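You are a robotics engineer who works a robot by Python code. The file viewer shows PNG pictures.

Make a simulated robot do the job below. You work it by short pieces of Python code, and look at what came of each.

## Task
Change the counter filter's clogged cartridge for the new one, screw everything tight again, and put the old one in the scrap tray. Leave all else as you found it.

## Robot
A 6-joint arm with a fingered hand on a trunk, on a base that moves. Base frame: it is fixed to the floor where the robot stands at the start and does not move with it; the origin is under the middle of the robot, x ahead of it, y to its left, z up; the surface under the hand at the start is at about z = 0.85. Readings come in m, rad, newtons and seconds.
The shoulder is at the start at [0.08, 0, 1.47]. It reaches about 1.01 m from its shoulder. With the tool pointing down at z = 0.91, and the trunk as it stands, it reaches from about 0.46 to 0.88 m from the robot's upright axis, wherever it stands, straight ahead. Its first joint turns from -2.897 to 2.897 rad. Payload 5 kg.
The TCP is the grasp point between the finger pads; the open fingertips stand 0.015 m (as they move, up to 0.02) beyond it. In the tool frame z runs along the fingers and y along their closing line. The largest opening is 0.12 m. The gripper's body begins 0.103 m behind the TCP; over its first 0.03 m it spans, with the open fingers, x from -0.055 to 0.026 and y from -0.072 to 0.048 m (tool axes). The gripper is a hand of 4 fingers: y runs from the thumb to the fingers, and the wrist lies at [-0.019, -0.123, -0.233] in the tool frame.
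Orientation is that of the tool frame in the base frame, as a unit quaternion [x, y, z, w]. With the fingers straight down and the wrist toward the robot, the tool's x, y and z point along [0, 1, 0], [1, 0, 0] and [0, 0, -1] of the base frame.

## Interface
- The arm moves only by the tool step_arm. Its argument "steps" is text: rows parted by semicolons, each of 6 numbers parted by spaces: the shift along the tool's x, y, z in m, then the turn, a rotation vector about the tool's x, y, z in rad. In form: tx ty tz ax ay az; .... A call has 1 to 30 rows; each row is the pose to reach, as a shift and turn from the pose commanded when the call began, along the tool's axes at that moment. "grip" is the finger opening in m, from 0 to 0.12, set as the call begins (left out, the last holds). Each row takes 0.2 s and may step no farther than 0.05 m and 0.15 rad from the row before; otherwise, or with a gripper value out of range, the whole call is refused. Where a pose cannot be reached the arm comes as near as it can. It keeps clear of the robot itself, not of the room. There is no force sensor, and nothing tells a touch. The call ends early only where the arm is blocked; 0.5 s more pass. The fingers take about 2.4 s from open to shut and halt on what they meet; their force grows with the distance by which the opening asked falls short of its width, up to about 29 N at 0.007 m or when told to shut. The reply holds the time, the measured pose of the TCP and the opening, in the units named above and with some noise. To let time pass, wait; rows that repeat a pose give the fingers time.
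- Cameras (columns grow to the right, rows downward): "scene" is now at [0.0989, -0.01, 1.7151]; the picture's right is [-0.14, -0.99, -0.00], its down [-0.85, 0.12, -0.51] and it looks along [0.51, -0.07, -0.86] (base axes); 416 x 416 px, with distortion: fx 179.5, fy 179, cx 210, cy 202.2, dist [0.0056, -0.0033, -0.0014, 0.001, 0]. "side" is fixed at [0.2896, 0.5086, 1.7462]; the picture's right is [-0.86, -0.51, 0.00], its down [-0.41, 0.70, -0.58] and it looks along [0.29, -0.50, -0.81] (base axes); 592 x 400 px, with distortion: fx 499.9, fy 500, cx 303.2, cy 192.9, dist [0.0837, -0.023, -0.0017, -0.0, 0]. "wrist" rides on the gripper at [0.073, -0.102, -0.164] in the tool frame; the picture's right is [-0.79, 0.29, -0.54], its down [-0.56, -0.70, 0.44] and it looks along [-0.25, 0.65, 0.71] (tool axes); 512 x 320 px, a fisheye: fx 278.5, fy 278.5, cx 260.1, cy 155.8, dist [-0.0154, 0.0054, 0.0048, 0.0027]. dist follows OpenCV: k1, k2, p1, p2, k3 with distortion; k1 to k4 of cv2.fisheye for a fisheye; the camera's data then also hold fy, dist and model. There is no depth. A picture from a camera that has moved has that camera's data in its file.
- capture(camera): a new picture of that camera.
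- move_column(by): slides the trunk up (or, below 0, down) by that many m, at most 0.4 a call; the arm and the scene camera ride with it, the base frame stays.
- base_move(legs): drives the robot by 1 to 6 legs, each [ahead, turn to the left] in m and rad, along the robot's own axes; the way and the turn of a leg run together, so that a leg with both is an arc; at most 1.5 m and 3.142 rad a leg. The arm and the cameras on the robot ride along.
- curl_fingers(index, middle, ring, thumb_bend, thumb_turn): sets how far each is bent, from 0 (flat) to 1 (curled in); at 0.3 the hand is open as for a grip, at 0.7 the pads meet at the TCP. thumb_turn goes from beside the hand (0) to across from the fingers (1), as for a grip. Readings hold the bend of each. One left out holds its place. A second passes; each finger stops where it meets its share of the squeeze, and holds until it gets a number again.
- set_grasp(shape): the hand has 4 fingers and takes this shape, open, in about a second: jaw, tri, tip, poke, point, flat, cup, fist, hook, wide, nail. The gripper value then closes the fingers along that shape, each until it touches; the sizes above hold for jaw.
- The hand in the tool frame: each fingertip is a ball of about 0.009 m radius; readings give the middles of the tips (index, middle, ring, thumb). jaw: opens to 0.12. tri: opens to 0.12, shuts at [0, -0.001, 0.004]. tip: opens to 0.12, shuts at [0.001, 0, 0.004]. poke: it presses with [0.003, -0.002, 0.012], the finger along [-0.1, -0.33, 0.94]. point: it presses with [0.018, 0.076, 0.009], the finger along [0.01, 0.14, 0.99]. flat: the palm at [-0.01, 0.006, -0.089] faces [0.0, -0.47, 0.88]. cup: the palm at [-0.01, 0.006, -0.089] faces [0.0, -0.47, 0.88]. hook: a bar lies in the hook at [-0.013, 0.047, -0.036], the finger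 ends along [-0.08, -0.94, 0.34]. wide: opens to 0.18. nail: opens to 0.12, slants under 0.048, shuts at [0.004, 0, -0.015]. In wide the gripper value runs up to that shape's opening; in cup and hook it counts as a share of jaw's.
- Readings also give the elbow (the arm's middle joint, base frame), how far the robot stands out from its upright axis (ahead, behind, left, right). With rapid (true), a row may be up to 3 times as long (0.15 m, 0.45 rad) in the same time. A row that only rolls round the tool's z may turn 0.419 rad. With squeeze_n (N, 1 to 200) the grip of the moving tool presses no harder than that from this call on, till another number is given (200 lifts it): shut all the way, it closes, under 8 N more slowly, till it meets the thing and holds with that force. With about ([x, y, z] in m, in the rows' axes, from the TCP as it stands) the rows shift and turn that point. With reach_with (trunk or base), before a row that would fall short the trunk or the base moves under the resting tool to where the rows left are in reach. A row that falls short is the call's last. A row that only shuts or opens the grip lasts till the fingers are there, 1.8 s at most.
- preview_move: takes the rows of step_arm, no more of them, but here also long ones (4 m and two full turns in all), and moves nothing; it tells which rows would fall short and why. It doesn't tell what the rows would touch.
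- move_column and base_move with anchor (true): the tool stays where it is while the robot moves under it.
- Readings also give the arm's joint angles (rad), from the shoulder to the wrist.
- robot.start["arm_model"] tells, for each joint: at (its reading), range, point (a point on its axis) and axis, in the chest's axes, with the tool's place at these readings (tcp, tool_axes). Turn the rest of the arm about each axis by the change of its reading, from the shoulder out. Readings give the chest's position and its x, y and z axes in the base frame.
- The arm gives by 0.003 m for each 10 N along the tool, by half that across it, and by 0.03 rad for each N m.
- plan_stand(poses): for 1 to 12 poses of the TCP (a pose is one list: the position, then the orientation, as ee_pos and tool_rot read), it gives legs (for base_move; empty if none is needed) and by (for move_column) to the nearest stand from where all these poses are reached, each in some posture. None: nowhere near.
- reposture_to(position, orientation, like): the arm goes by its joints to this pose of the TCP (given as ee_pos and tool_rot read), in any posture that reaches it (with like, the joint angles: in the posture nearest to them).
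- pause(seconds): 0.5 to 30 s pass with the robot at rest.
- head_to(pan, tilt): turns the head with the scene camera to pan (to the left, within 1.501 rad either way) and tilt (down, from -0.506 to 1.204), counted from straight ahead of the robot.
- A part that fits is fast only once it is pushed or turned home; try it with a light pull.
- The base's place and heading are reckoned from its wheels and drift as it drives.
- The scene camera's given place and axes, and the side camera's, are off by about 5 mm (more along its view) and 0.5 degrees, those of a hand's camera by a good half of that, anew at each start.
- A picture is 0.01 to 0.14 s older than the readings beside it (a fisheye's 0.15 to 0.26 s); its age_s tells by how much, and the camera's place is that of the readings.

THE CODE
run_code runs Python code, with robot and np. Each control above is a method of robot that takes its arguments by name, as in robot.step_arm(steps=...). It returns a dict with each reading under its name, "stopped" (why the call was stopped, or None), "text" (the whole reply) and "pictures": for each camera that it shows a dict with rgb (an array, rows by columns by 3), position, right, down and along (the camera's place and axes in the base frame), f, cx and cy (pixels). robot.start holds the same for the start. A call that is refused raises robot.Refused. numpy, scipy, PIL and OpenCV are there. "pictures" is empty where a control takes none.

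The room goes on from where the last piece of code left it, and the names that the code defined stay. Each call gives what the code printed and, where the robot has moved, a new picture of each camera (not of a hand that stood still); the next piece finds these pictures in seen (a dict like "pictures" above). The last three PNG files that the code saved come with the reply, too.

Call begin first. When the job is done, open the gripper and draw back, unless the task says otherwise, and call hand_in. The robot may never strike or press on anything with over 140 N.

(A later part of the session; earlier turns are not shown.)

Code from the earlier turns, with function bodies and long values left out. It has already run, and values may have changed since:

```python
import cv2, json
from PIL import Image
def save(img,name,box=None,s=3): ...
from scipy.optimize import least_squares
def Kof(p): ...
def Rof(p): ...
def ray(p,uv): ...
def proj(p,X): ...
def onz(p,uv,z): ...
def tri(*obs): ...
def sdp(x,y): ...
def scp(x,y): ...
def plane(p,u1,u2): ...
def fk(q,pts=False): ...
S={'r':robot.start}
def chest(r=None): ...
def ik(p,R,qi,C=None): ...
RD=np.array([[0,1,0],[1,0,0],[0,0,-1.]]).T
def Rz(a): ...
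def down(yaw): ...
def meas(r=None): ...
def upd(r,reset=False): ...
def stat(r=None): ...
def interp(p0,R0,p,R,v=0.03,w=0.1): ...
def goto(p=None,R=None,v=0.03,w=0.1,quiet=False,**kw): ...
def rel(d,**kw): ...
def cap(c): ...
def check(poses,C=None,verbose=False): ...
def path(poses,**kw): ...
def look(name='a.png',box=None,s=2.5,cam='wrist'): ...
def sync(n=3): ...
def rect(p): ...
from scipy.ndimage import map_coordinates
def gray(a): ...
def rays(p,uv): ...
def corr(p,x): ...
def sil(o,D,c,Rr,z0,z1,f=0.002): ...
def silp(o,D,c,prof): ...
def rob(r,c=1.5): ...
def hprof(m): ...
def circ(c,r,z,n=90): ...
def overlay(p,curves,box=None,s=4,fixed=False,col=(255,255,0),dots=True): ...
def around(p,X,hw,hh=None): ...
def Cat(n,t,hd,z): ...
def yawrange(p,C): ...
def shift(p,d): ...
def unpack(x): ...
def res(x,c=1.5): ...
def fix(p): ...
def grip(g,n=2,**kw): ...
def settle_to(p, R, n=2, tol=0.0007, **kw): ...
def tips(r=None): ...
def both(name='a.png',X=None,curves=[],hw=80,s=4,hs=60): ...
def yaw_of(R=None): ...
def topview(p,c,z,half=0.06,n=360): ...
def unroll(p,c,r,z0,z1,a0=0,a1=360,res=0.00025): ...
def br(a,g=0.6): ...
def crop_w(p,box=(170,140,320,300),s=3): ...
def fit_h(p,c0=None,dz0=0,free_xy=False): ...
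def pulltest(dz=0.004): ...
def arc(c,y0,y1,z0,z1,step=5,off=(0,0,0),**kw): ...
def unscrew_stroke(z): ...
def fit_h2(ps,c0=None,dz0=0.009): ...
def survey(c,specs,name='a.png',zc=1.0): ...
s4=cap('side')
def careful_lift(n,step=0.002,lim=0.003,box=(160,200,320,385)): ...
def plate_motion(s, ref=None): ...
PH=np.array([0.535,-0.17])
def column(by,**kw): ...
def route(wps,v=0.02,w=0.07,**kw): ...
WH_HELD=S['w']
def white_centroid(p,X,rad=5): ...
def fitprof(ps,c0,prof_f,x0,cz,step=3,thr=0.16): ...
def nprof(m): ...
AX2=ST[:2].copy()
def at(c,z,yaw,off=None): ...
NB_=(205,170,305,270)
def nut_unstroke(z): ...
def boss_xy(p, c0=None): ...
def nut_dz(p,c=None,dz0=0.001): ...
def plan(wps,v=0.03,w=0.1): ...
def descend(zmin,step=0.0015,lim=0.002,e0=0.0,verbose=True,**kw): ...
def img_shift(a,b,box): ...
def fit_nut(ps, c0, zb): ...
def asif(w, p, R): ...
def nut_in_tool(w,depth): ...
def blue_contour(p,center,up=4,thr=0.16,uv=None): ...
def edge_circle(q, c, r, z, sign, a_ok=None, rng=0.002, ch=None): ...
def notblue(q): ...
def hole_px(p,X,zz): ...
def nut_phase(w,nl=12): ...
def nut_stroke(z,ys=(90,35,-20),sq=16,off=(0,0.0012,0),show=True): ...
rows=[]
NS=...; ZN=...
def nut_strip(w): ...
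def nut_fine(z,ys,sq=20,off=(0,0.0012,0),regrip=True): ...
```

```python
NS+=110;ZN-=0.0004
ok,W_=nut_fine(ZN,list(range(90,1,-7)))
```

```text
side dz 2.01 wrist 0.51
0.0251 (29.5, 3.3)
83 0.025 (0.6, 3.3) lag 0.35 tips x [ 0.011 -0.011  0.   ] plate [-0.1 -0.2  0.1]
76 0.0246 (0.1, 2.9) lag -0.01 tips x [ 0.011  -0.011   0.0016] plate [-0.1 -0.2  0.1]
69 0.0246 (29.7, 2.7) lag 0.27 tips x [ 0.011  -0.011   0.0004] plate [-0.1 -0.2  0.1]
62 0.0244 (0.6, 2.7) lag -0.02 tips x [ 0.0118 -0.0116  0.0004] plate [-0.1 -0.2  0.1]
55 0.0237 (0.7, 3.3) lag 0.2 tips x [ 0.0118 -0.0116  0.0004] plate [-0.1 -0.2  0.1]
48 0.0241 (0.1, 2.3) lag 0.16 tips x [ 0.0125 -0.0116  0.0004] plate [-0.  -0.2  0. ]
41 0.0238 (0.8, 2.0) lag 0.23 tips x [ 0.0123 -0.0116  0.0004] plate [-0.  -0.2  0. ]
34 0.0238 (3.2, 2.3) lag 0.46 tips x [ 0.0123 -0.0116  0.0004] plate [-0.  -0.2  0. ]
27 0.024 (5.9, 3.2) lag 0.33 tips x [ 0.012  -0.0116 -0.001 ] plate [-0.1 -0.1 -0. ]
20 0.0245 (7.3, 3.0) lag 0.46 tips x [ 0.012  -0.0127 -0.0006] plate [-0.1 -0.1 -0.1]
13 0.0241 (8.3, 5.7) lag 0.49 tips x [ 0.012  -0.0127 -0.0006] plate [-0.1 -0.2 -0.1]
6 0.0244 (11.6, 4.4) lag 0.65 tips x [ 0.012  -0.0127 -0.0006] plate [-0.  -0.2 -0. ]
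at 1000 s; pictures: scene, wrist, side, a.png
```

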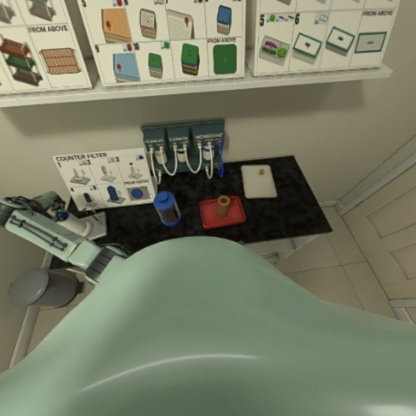

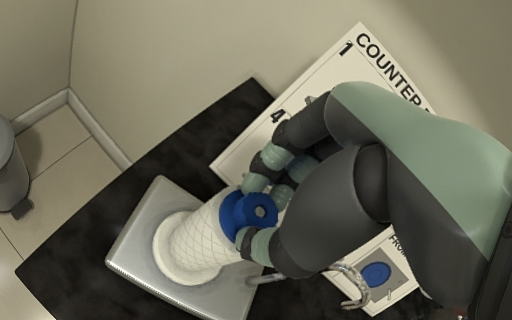

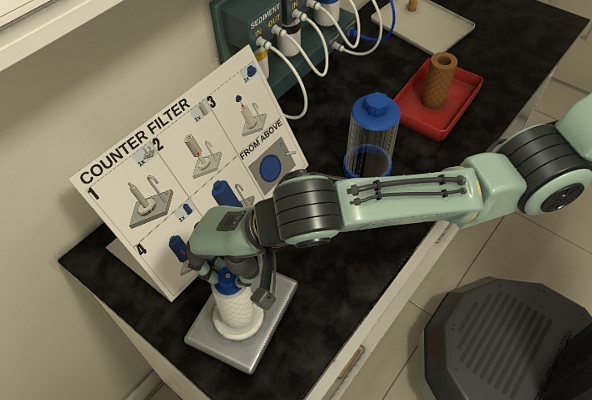

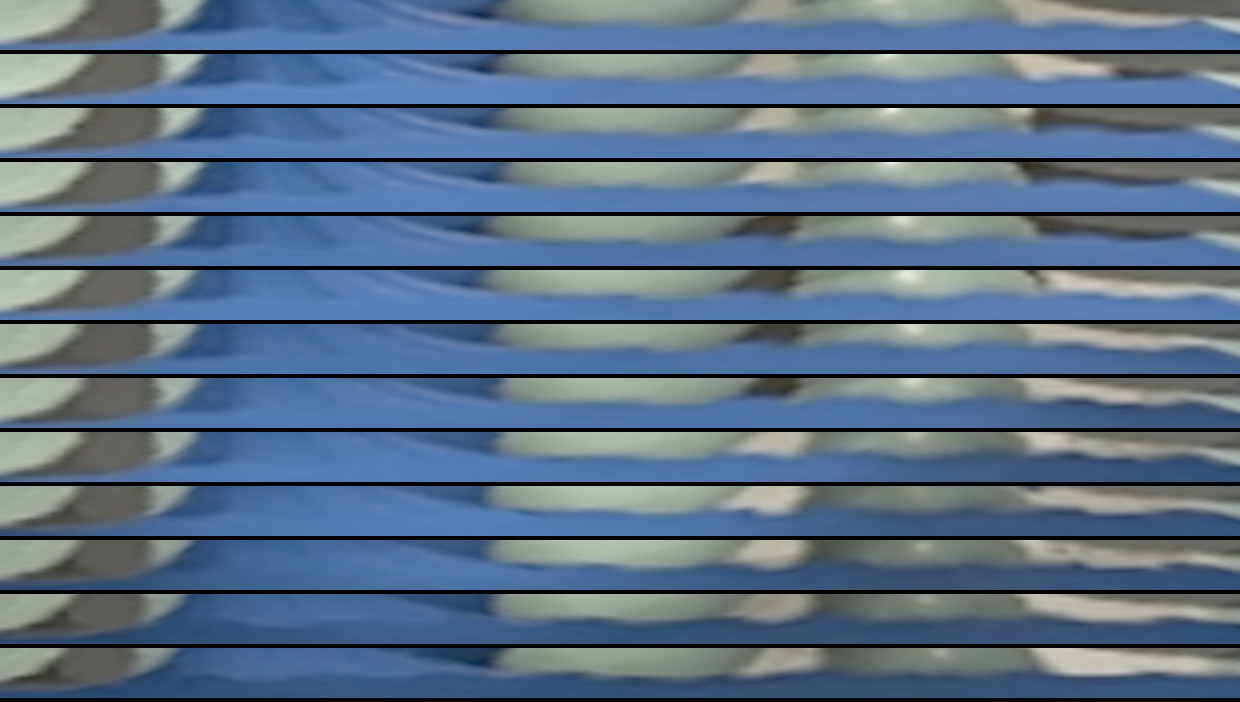

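```python
ok,W_=nut_fine(ZN,[6,1,-4,-9,-14,-19,-24],regrip=False)
Image.fromarray(np.hstack([crop_w(w,NB_,3.5) for w in (W_[0],W_[len(W_)//2],W_[-1])])).save('b.png')
```

```text
0.0244 (12.5, 4.5)
1 0.0244 (13.9, 1.6) lag 0.62 tips x [ 0.012  -0.0127 -0.0006] plate [-0.  -0.2  0. ]
-4 0.0245 (17.0, 1.4) lag 0.51 tips x [ 0.012  -0.0127 -0.0006] plate [-0.  -0.2  0. ]
-9 0.0248 (22.9, 1.6) lag 0.4 tips x [ 0.0108 -0.0119  0.0044] plate [-0.  -0.2  0. ]
STOP
at 1004 s; pictures: scene, wrist, side, a.png, b.png
```

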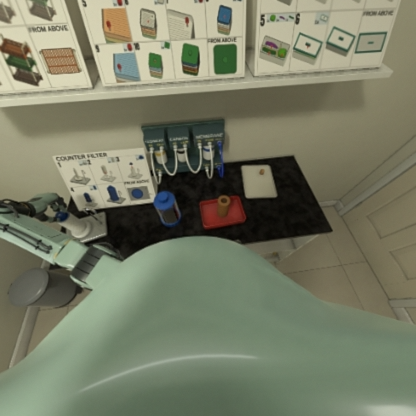

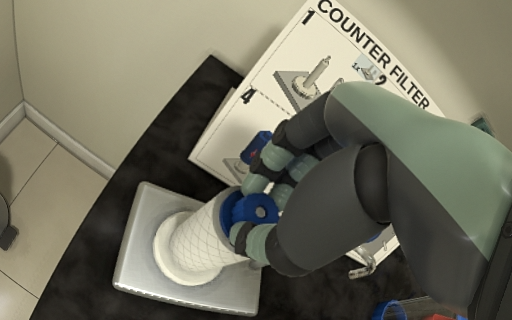

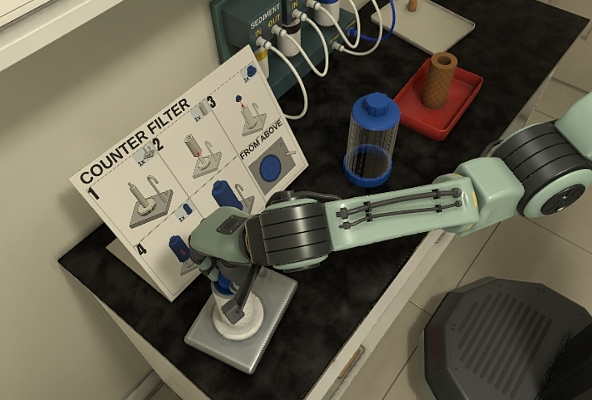

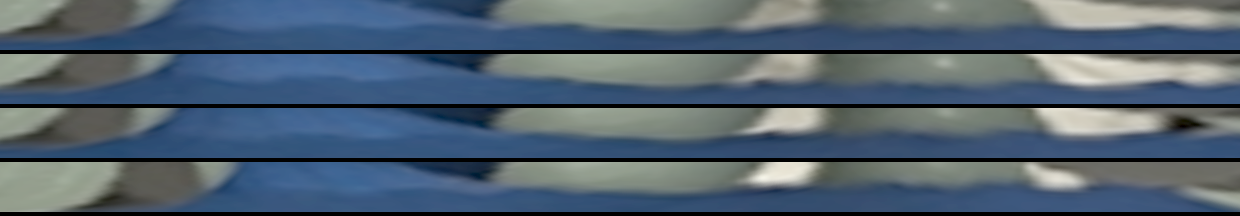

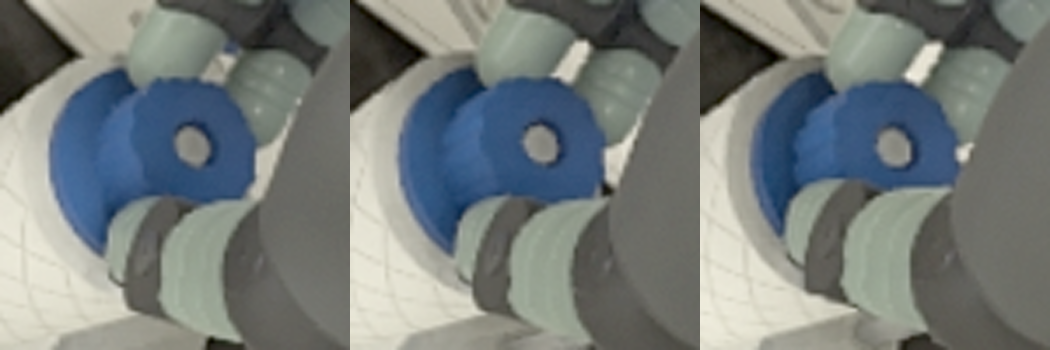

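```python
goto(*at(AX2,S['p'][2],-5,(0,0.0012,0)),w=0.04,quiet=True)
grip(0.046,1);upd(robot.pause(seconds=0.5))
arc(AX2,-5,80,S['p'][2],ZN,step=7.5,off=(0,0.0012,0));upd(robot.pause(seconds=0.5));wA=cap('wrist');print('before',nut_phase(wA),nut_dz(wA,dz0=0.0),nut_dz(cap('side'),AX2,0.002))
grip(0.016,1,squeeze_n=20)
ok,W_=nut_fine(ZN,[80,75,70,65,60,55],regrip=False)
grip(0.046,1);upd(robot.pause(seconds=0.5))
arc(AX2,yaw_of(S['R']),80,ZN,ZN,step=7.5,off=(0,0.0012,0));upd(robot.pause(seconds=0.5));wB=cap('wrist');print('after',nut_phase(wB),nut_dz(wB,dz0=0.0),nut_dz(cap('side'),AX2,0.002))
Image.fromarray(np.hstack([crop_w(w,NB_,6) for w in (wA,wB)])).save('b.png')
```

```text
before (20.9, 4.4) 0.07 1.89
0.0214 (24.0, 1.6)
75 0.0211 (0.2, 2.9) lag 0.3 tips x [ 0.011  -0.0111 -0.0007] plate [-0.1 -0.2  0. ]
70 0.0215 (4.3, 2.5) lag 0.42 tips x [ 0.0119 -0.0111 -0.002 ] plate [-0.  -0.2  0. ]
65 0.0211 (6.9, 3.3) lag 0.88 tips x [ 0.0119 -0.0111 -0.0014] plate [-0.  -0.2  0. ]
STOP
after (23.1, 5.3) -0.09 1.74
at 1020 s; pictures: scene, wrist, side, a.png, b.png
```

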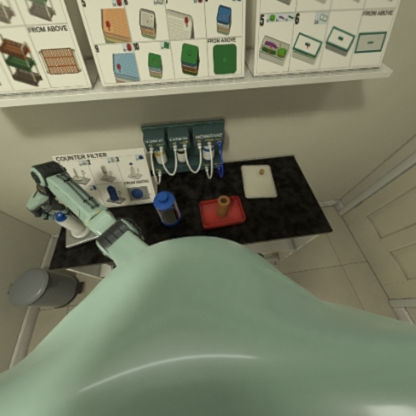

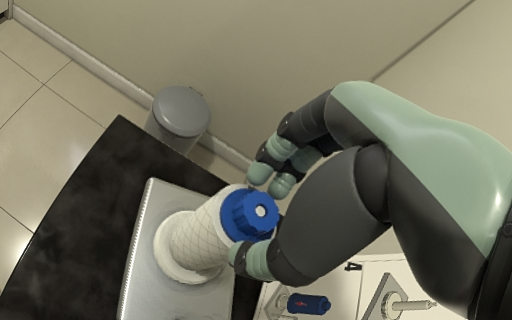

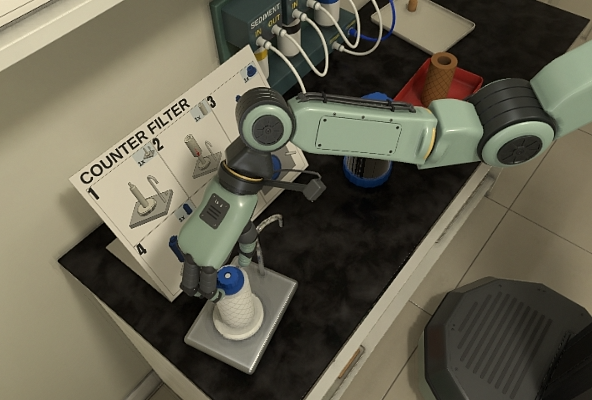

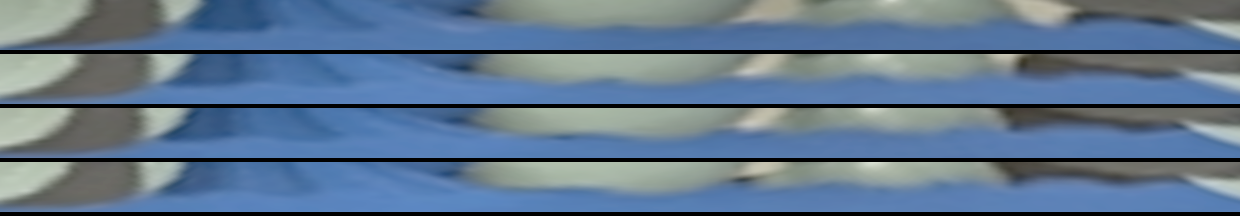

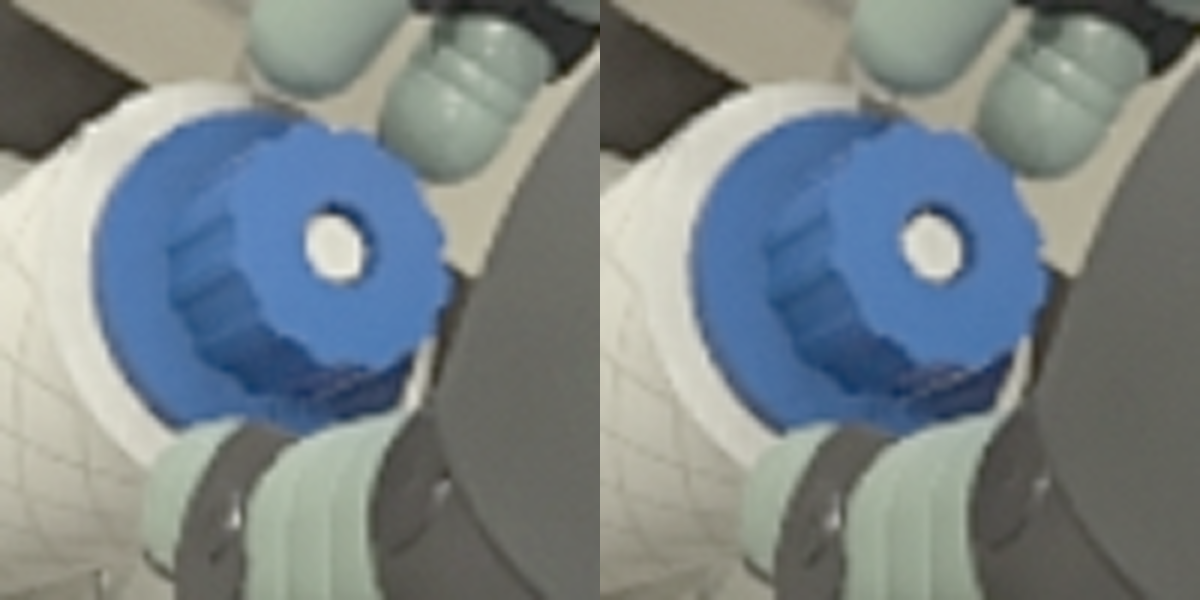

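```python
goto(*at(AX2,1.10,80),v=0.012,quiet=True)
route([at(AX2,1.115,45),([0.53,0.08,1.12],25)],v=0.025)
column(0.06,anchor=True)
grip(0.12,1,squeeze_n=12)
V=survey(PH,[(25,(-0.04,-0.01),1.115),(-10,(-0.04,-0.01),1.115)])
x=fit_h2(V,PH,-0.022);print(x,[fit_h2([v],PH,-0.022) for v in V]);PH2=PH+x[1:]/1000
goto([*PH2,1.11],down(10),quiet=True)
settle_to(np.array([*PH2,1.08]),down(10),n=3)
goto([*PH2,1.025],v=0.008)
upd(robot.pause(seconds=0.5));w=cap('wrist')
bx=(130,130,330,310)
Image.fromarray(np.hstack([crop_w(WH_HELD,bx,3.6),crop_w(w,bx,3.6)])).save('a.png')
```

```text
t 1025.6 pos [0.5287 0.0778 1.1202] err mm [-1.3 -2.2  0.2] rot err deg [-0.06 -0.1   0.16] open 0.0463 q [-0.71  0.4   2.01 -0.09 -1.77  0.1 ] stopped None
column None [-0.0271, -0.2323, 1.5449] [0.5298, 0.0776, 1.1197] 0.0463
[-18.2477   0.2077   1.5057] [array([-18.4411,   0.4731,   1.3154]), array([-17.745 ,  -0.1284,   1.774 ])]
t 1043.2 pos [ 0.5354 -0.1688  1.0795] err mm [ 0.2 -0.3 -0.5] rot err deg [-0.16 -0.01 -0.18] open 0.1144 q [-0.21  0.08  2.13  0.04 -1.56 -0.06] stopped None
t 1045.0 pos [ 0.5348 -0.1698  1.0249] err mm [-0.4 -1.3 -0.1] rot err deg [-0.16 -0.01 -0.18] open 0.1144 q [-0.21  0.02  2.02  0.04 -1.4  -0.07] stopped None
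at 1045 s; pictures: scene, wrist, side, a.png
```

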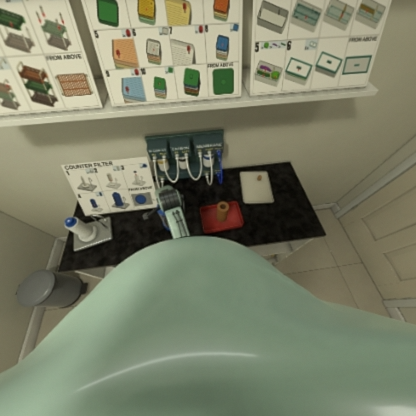

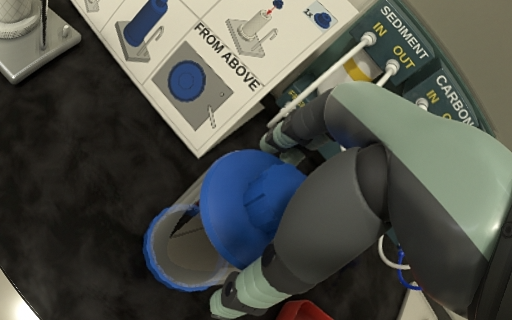

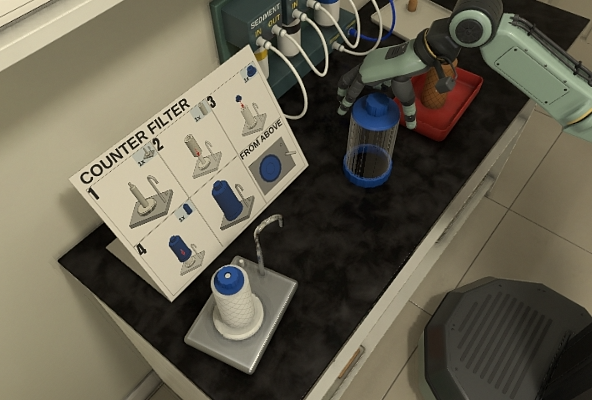

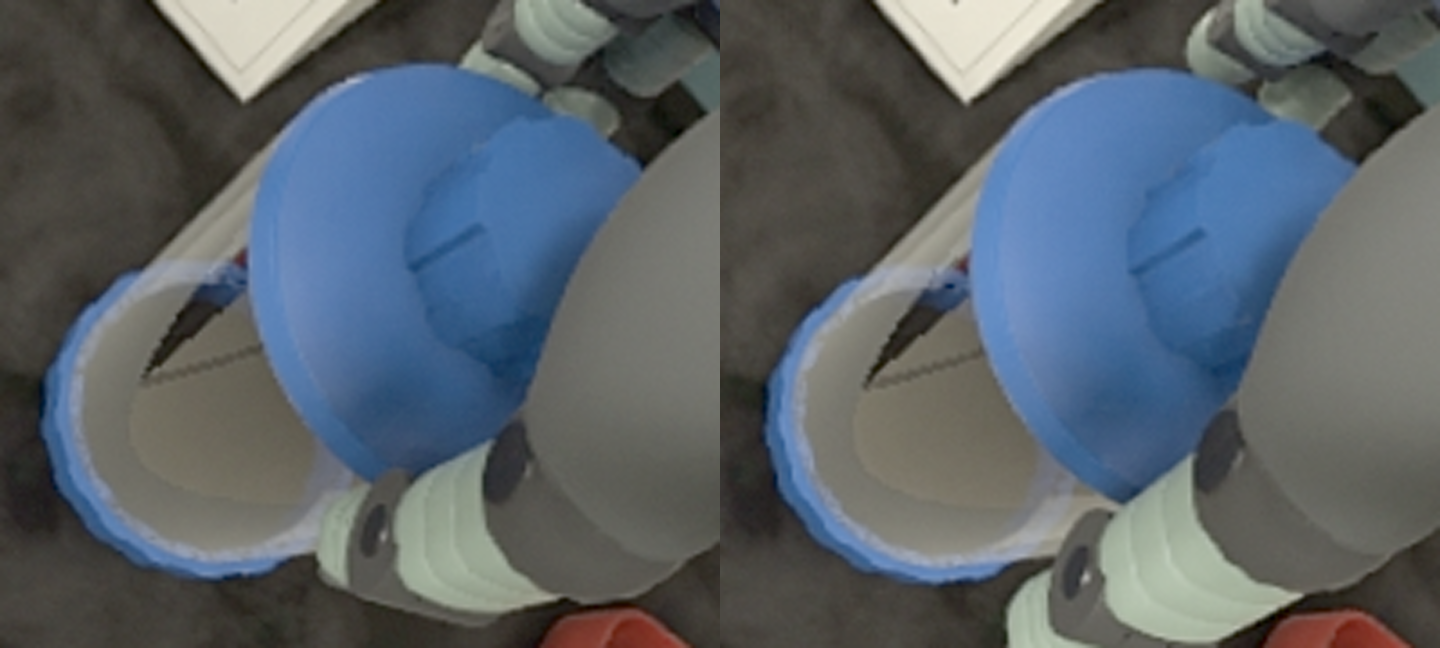

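```python
rel([-0.0005,-0.0008,0],v=0.002,quiet=True)
grip(0.1,1,squeeze_n=8)
grip(0.084,2,squeeze_n=8);upd(robot.pause(seconds=0.5));stat()
grip(0.084,2,squeeze_n=22);upd(robot.pause(seconds=0.5));stat();print(S['r']['fingertips'])
rel([0,0,0.012],v=0.003);upd(robot.pause(seconds=0.5));w=cap('wrist')
assert abs(S['r']['opening']-0.089)<0.003
route([([*PH2,1.12],10),([0.55,-0.06,1.17],15),([0.56,0.03,1.24],25),([0.55,0.15,1.25],35),([*AX2,1.25],45)],v=0.018)
column(-0.04,anchor=True)
settle_to(np.array([*AX2,1.24]),down(45),n=3)
w2,s2=both('b.png',X=[*AX2,1.06],hw=100,s=3.5,hs=85)
Image.fromarray(np.hstack([crop_w(x,bx,2.5) for x in (WH_HELD,w,w2)])).save('a.png')
```

```text
t 1048.8 pos [ 0.535  -0.1699  1.0247] err mm [ 0.3 -0.6 -0.3] rot err deg [-0.06 -0.25 -0.34] open 0.0926 q [-0.21  0.02  2.02  0.04 -1.39 -0.07] stopped None
t 1050.1 pos [ 0.5348 -0.17    1.0247] err mm [ 0.1 -0.7 -0.3] rot err deg [-0.18  0.15 -0.18] open 0.0906 q [-0.21  0.02  2.02  0.04 -1.4  -0.07] stopped None
[[0.0116, 0.0537, 0.005], [-0.0102, 0.0542, 0.0045], [-0.0331, -0.0056, -0.078], [-0.0006, -0.0532, 0.0041]]
t 1051.6 pos [ 0.5356 -0.1702  1.0374] err mm [ 0.9 -0.9  0.4] rot err deg [-0.18  0.15 -0.18] open 0.0906 q [-0.21  0.03  2.05  0.05 -1.43 -0.07] stopped None
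t 1059.9 pos [0.578  0.2739 1.2493] err mm [ 0.1  0.7 -0.7] rot err deg [-0.24 -0.27 -0.28] open 0.0907 q [-0.86  0.83  1.43  0.02 -1.61 -0.03] stopped None
column None [-0.0281, -0.2322, 1.5057] [0.5806, 0.273, 1.2483] 0.0907
t 1064.3 pos [0.5777 0.2739 1.2399] err mm [-0.2  0.7 -0.1] rot err deg [-0.13 -0.32 -0.13] open 0.0907 q [-0.86  0.87  1.44  0.02 -1.66 -0.03] stopped None
at 1065 s; pictures: scene, wrist, side, b.png, a.png
```

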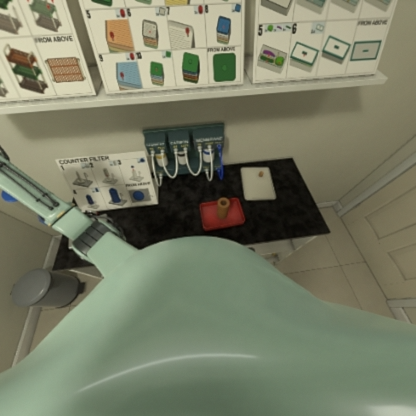

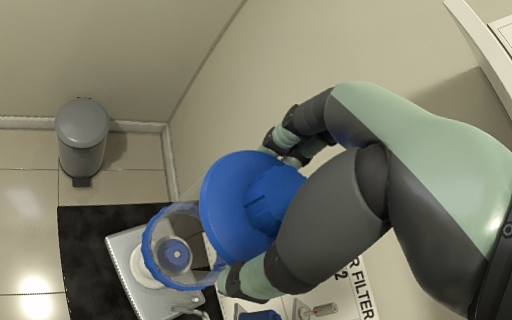

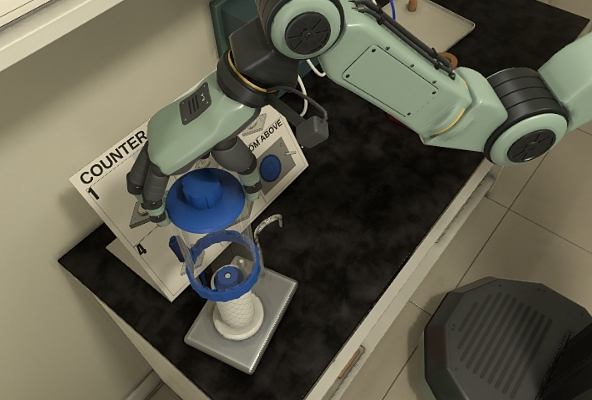

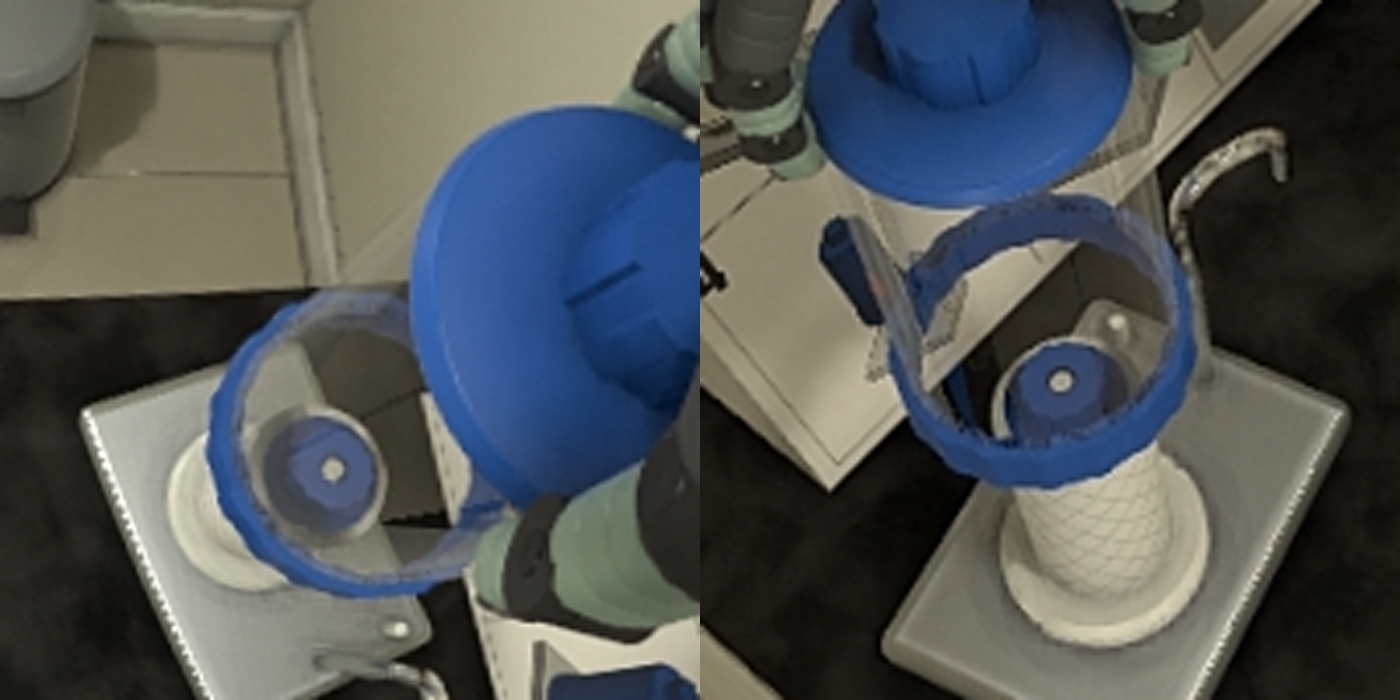

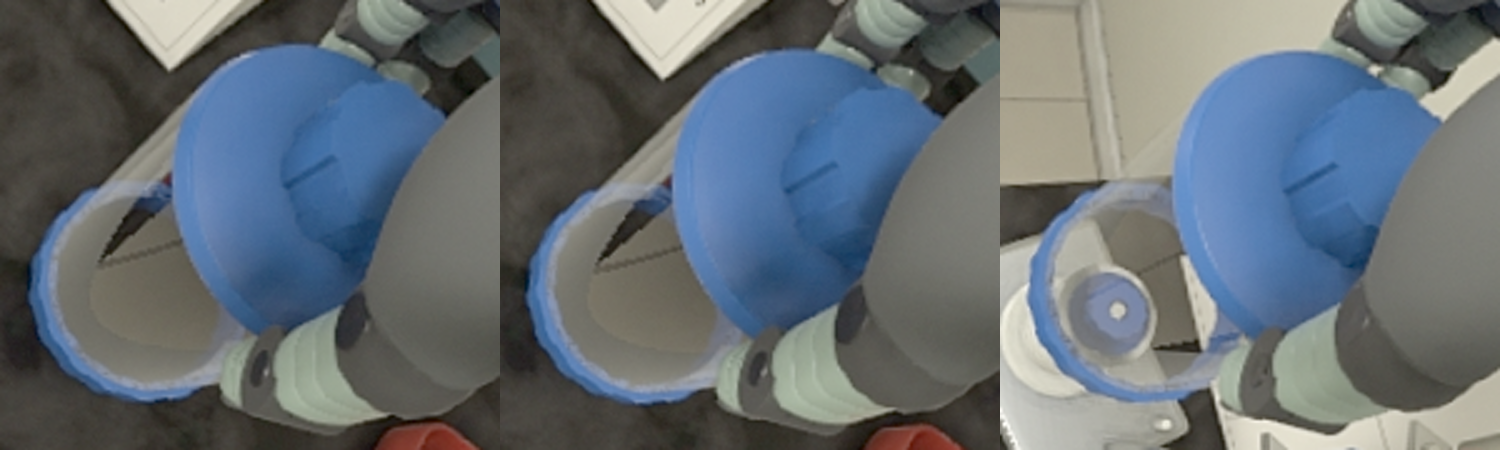

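```python
for z in (1.20,1.16,1.12):
    goto([*AX2,z],v=0.008)
    assert meas()[0][2]-z<0.003
arc(AX2,45,72,1.12,1.10,step=4)
settle_to(np.array([*AX2,1.088]),down(72),n=2)
w,s_=both('b.png',X=[*AX2,0.93],hw=70,s=5,hs=50)
def blue_pts(p,thr=0.2,up=4):
    a=cv2.resize(p['rgb'],None,fx=up,fy=up,interpolation=cv2.INTER_CUBIC).astype(np.float32)
    m=(((a[...,2]-a[...,0])>30)&((a[...,2]-a[...,0])/(a.sum(2)+20)>thr)).astype(np.uint8)
    cs,_=cv2.findContours(m,cv2.RETR_LIST,cv2.CHAIN_APPROX_NONE)
    return (np.vstack([c[:,0] for c in cs if len(c)>100]).astype(float)+.5)/up-.5
def fit_ring(q,c0,prof,tol=0.003):
    D=rays(q,blue_pts(q)[::2])@Rof(q).T;c=np.array(c0,float)
    for t in (tol,tol*0.6):
        r=silp(q['position'],D,c,prof);d=D[np.abs(r)<t]
        s=least_squares(lambda x: rob(silp(q['position'],d,x,prof)/0.0007,1.0),c,x_scale=0.001);c=s.x
    return c,len(d)
def housing_in_tool(w):
    q=asif(w,np.array([0,0,1.056]),RD)
    a,_=fit_ring(q,[0,0],[(0.052,0.884),(0.052,0.901)]);b,_=fit_ring(q,[0,0],[(0.0469,1.0616),(0.0469,1.0666)])
    return (RD.T@[*a,0])[:2]*1000,(RD.T@[*b,0])[:2]*1000
for n,x in (('released',WH_HELD),('now',w),('high',w2)): print(n,housing_in_tool(x))
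dz=1.088-1.056
print('side collar',fit_ring(fix(s_),AX2,[(0.052,0.884+dz),(0.052,0.901+dz)]),'ref seated',fit_ring(fix(s4),AX2,[(0.052,0.884),(0.052,0.901)]))
print('side disc',fit_ring(fix(s_),AX2,[(0.0469,1.0616+dz),(0.0469,1.0666+dz)]),'ref seated',fit_ring(fix(s4),AX2,[(0.0469,1.0616),(0.0469,1.0666)]))
```

```text
t 1066.4 pos [0.5791 0.2746 1.1986] err mm [ 1.2  1.4 -1.4] rot err deg [-0.19 -0.17 -0.13] open 0.0907 q [-0.86  0.81  1.42  0.02 -1.59 -0.03] stopped None
t 1068.1 pos [0.5767 0.2731 1.1594] err mm [-1.2 -0.1 -0.6] rot err deg [-0.19 -0.17 -0.13] open 0.0911 q [-0.86  0.76  1.39  0.02 -1.51 -0.03] stopped None
t 1069.5 pos [0.5772 0.2732 1.1185] err mm [-0.7  0.  -1.5] rot err deg [-0.19 -0.17 -0.13] open 0.089 q [-0.86  0.72  1.35  0.02 -1.42 -0.04] stopped None
t 1073.8 pos [0.5769 0.2728 1.0875] err mm [-1.  -0.4 -0.5] rot err deg [0.02 0.11 0.05] open 0.0904 q [-0.78  0.76  1.17  0.35 -1.38 -0.56] stopped None
released (array([2.366 , 1.6236]), array([1.7573, 2.8215]))
now (array([0.3378, 2.2411]), array([0.7607, 0.0708]))
high (array([3.1676, 1.5181]), array([0.6216, 0.901 ]))
side collar (array([0.5777, 0.2731]), 224) ref seated (array([0.5791, 0.273 ]), 200)
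side disc (array([0.5767, 0.2745]), 159) ref seated (array([0.5771, 0.2737]), 352)
at 1074 s; pictures: scene, wrist, side, b.png
```

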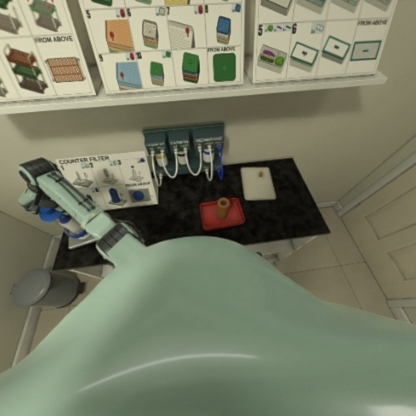

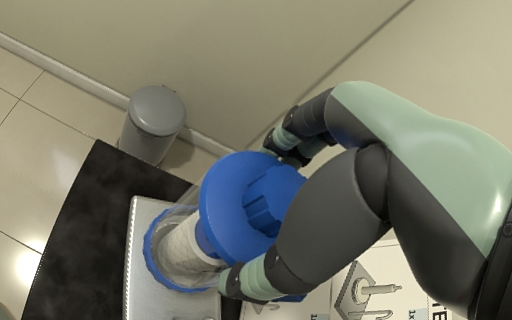

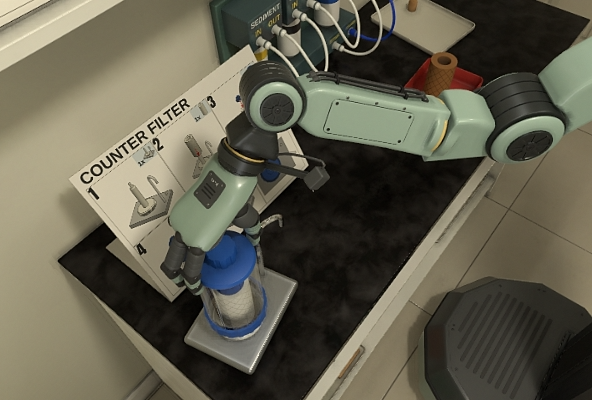

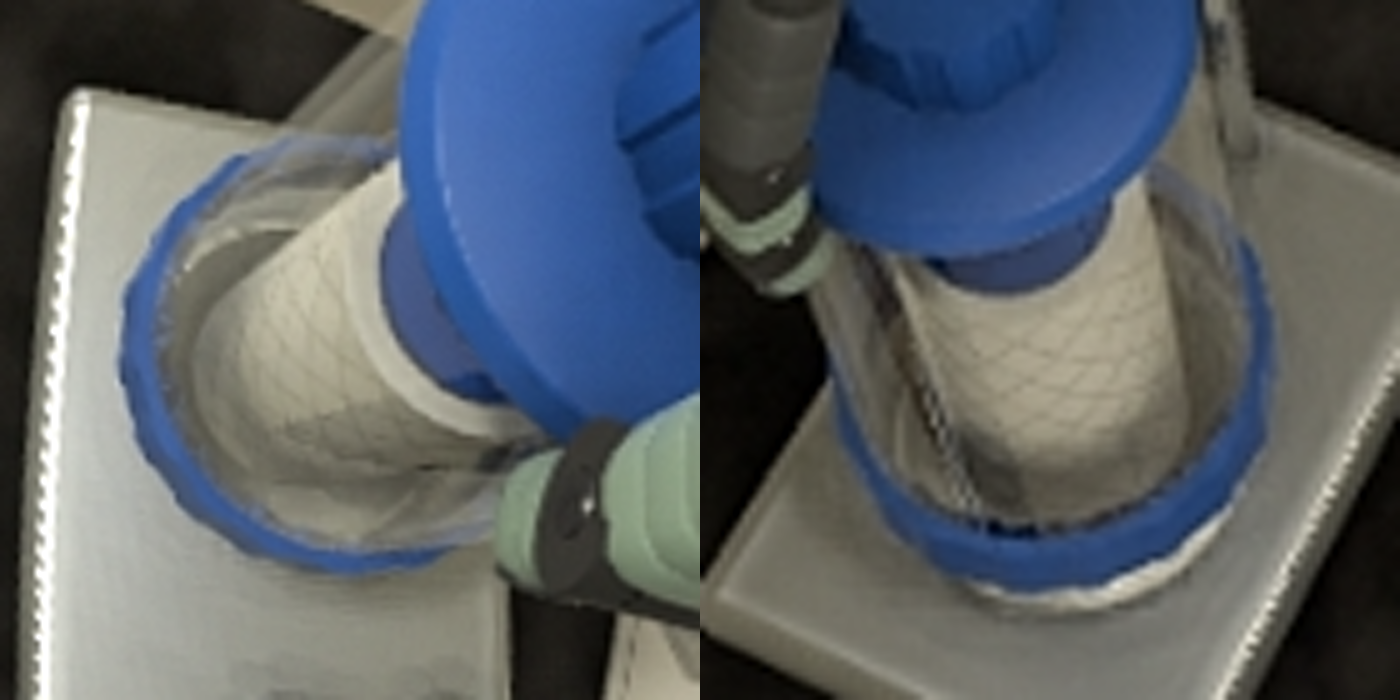

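```python
rel([0.0008,-0.0001,0],v=0.002,quiet=True)
rel([0,0,-0.02],v=0.005)
ok=descend(1.046,step=0.0012,lim=0.0016,e0=-0.0004);stat()
w,s_=both('b.png',X=[*AX2,0.93],hw=70,s=5,hs=50)
print('side collar',fit_ring(fix(s_),AX2,[(0.052,0.884),(0.052,0.901)]),'disc',fit_ring(fix(s_),AX2,[(0.0469,1.0616),(0.0469,1.0666)]),plate_motion(s_))
print(housing_in_tool(w))
```

```text
t 1076.2 pos [0.5775 0.2723 1.0677] err mm [-1.2 -0.8 -0.3] rot err deg [0.02 0.11 0.05] open 0.0904 q [-0.78  0.75  1.13  0.36 -1.34 -0.58] stopped None
contact [(1.0666, 0.2), (1.0656, 0.4), (1.0647, 0.7), (1.0639, 1.1), (1.0628, 1.2), (1.0606, 0.2), (1.0584, -0.8), (1.0596, 1.6), (1.0565, -0.3), (1.0564, 0.8), (1.0563, 1.9)]
t 1082.7 pos [0.578  0.273  1.0563] err mm [-0.7 -0.1  1.5] rot err deg [0.13 0.1  0.05] open 0.0909 q [-0.78  0.74  1.11  0.36 -1.31 -0.6 ] stopped None
side collar (array([0.5786, 0.2725]), 197) disc (array([0.5779, 0.2732]), 179) [-0.1 -0.1  0. ]
(array([-0.8182,  2.8349]), array([1.0365, 0.1172]))
at 1083 s; pictures: scene, wrist, side, b.png
```

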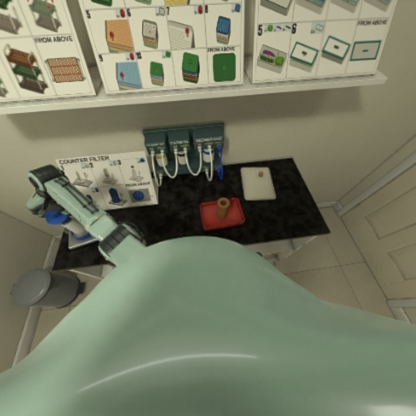

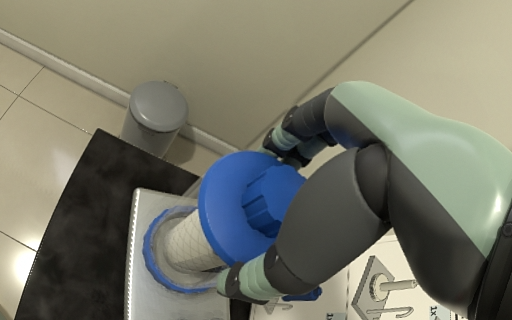

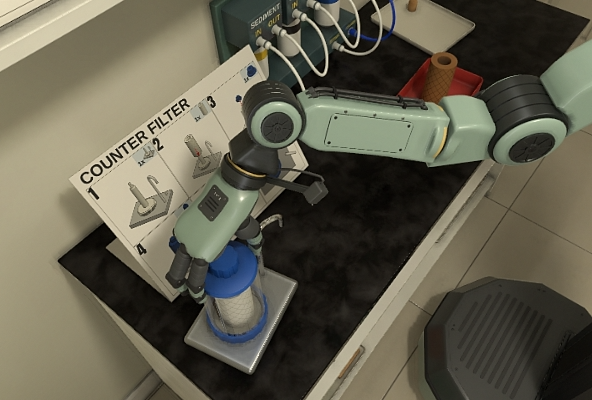

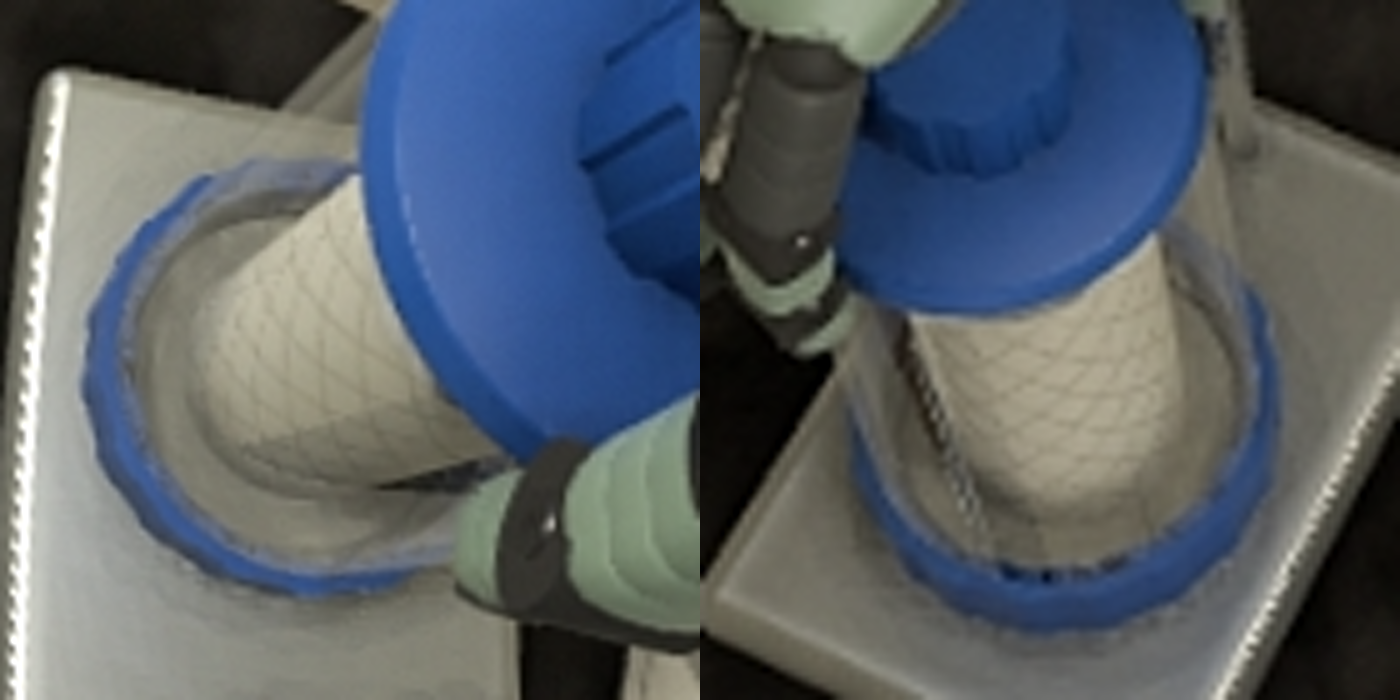

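```python
CH=S['p'][:2].copy();zc=S['p'][2]
ims=[]
for y0,y1 in ((72,62),(62,45),(45,20),(20,-15)):
    arc(CH,y0,y1,S['p'][2],S['p'][2]-0.003*abs(y1-y0)/360,step=4);stat();ft=np.array(S['r']['fingertips']);pm=plate_motion(cap('side'));print('  ',ft[[0,1,3],0],pm)
    ims.append(crop_w(cap('wrist'),bx,1.8))
    if abs(ft[3,0])>0.004 or pm is None or abs(pm[2])>1.5: print('STOP');break
else:
    z0=meas()[0][2];rel([0,0,0.005],v=0.002);upd(robot.pause(seconds=0.5));print('pull',(meas()[0][2]-z0)*1000,plate_motion(cap('side')));rel([0,0,-0.004],v=0.002)
Image.fromarray(np.hstack(ims)).save('a.png')
```

```text
t 1084.1 pos [0.5775 0.2731 1.056 ] err mm [-1.2  0.   1.3] rot err deg [0.25 0.06 0.12] open 0.0902 q [-0.8   0.7   1.18  0.25 -1.29 -0.39] stopped None
   [ 0.0111 -0.0108 -0.0009] [-0.1 -0.1  0. ]
t 1085.5 pos [0.578  0.2725 1.0559] err mm [-0.7 -0.6  1.3] rot err deg [ 0.11 -0.04 -0.18] open 0.0901 q [-0.86  0.66  1.26  0.03 -1.27 -0.04] stopped None
   [ 0.0111 -0.0108  0.0001] [-0.1 -0.2  0. ]
t 1087.3 pos [0.5777 0.2724 1.0557] err mm [-1.  -0.7  1.3] rot err deg [ 0.35 -0.1  -0.21] open 0.09 q [-0.95  0.67  1.24 -0.29 -1.33  0.47] stopped None
   [ 0.0111 -0.0108  0.0001] [-0.1 -0.2 -0. ]
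t 1089.5 pos [0.5775 0.2728 1.0552] err mm [-1.2 -0.3  1.1] rot err deg [ 0.16 -0.02 -0.11] open 0.09 q [-1.04  0.81  0.97 -0.59 -1.51  1.14] stopped None
   [ 0.0111 -0.0108  0.0001] [-0.1 -0.1  0. ]
t 1090.2 pos [0.5774 0.2727 1.0555] err mm [-1.3 -0.4 -3.6] rot err deg [-0.02 -0.16 -0.11] open 0.09 q [-1.04  0.81  0.97 -0.59 -1.52  1.13] stopped None
pull 0.300000000000189 [-0.1 -0.1  0. ]
t 1091.4 pos [0.5775 0.2729 1.0553] err mm [-1.2 -0.2  0.2] rot err deg [ 0.14 -0.18 -0.11] open 0.0901 q [-1.04  0.81  0.97 -0.59 -1.52  1.14] stopped None
at 1091 s; pictures: scene, wrist, side, a.png
```

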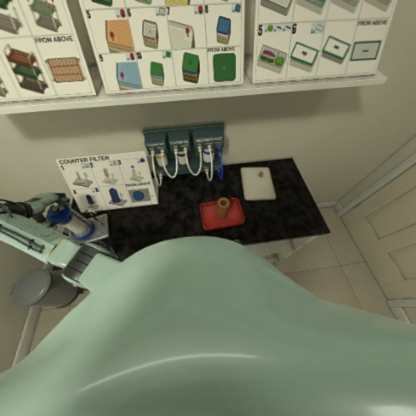

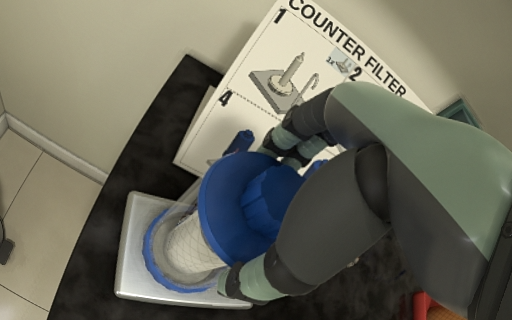

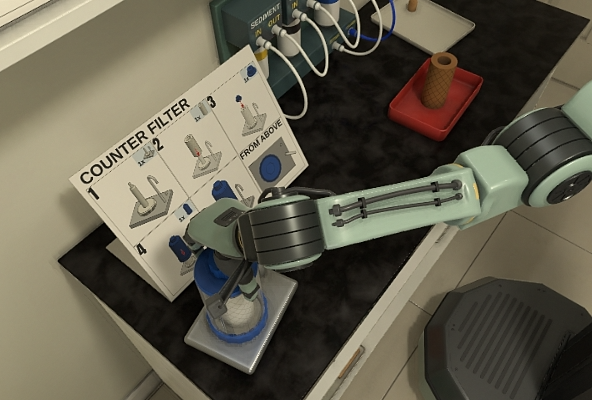

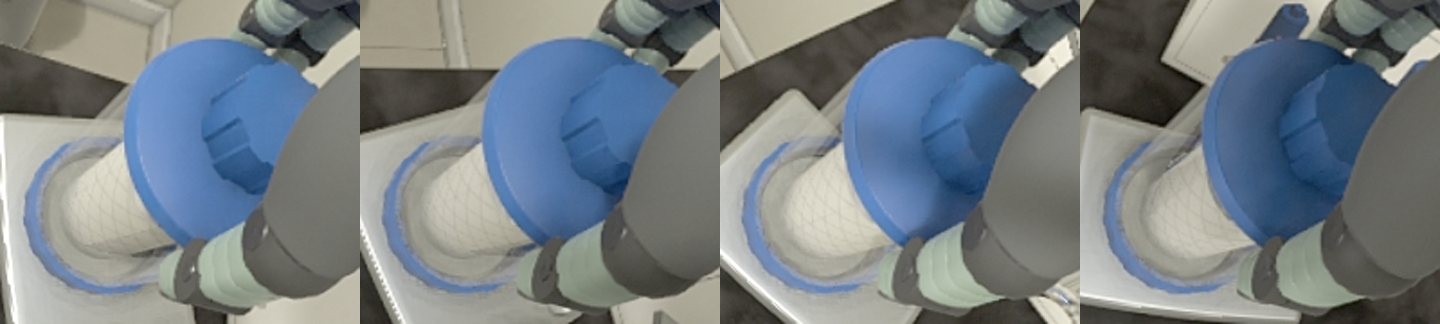

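```python
HS=87;ZHs=1.0550
def h_stroke(z,ys=(72,27,-18),sq=20,regrip=True,lagmax=0.9,pmax=1.5):
    if regrip:
        grip(0.112,1);upd(robot.pause(seconds=0.5))
        arc(CH,yaw_of(S['R']),ys[0],S['p'][2],z,step=7.5);upd(robot.pause(seconds=0.5))
        print('side dz',fit_h(cap('side'),AX2,z-1.047)[0].round(2),end=' ')
        grip(0.084,1,squeeze_n=sq);upd(robot.pause(seconds=0.5))
    ims=[crop_w(cap('wrist'),bx,1.4)];log=[S['r']['opening']];ok=True;p0=plate_motion(cap('side'))
    for y0,y1 in zip(ys[:-1],ys[1:]):
        arc(CH,y0,y1,S['p'][2],S['p'][2]-0.003*abs(y1-y0)/360,step=4.5 if abs(y1-y0)>12 else 2);upd(robot.pause(seconds=0.5));ft=np.array(S['r']['fingertips']);pm=plate_motion(cap('side'));lag=yaw_of()-y1
        log.append((y1,'lag',round(float(lag),2),'ez',round(float(meas()[0][2]-S['p'][2])*1000,1),'thumb',float(ft[3,0]),'plate',None if pm is None else pm.round(1).tolist()));ims.append(crop_w(cap('wrist'),bx,1.4))
        if abs(ft[3,0])>0.005 or lag>lagmax or pm is None or abs(pm[2]-p0[2])>pmax: ok=False;break
    print(log);return ok,ims
rows=[]
for k in range(5):
    ok,ims=h_stroke(ZHs);HS+=90;ZHs-=0.00075;rows.append(np.vstack(ims+[ims[0]*0]*(3-len(ims))))
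    if not ok: print('STOP');break
print(HS);Image.fromarray(np.hstack(rows)).save('a.png')
```

```text
side dz 6.98 [0.0928, (27, 'lag', -0.19, 'ez', 1.1, 'thumb', 0.0008, 'plate', [-0.1, -0.2, 0.0]), (-18, 'lag', -0.39, 'ez', 0.3, 'thumb', 0.0008, 'plate', [-0.1, -0.1, -0.0])]
side dz 6.14 [0.089, (27, 'lag', 0.07, 'ez', -1.4, 'thumb', 0.0003, 'plate', [-0.1, -0.2, 0.0]), (-18, 'lag', -0.14, 'ez', -0.1, 'thumb', 0.0003, 'plate', [-0.1, -0.1, 0.0])]
side dz 5.4 [0.0894, (27, 'lag', -0.19, 'ez', -0.4, 'thumb', 0.0009, 'plate', [-0.1, -0.1, 0.0]), (-18, 'lag', 0.02, 'ez', 1.0, 'thumb', -0.0005, 'plate', [-0.1, -0.1, -0.0])]
side dz 4.75 [0.0968, (27, 'lag', -0.09, 'ez', -0.6, 'thumb', -0.0007, 'plate', [-0.1, -0.1, 0.0]), (-18, 'lag', -0.23, 'ez', 0.4, 'thumb', 0.0007, 'plate', [-0.1, -0.1, -0.0])]
side dz 4.1 [0.0903, (27, 'lag', 0.07, 'ez', -1.2, 'thumb', -0.0004, 'plate', [-0.1, -0.1, -0.0]), (-18, 'lag', -0.07, 'ez', -0.4, 'thumb', 0.0004, 'plate', [-0.1, -0.1, -0.0])]
537
at 1158 s; pictures: scene, wrist, side, a.png
```

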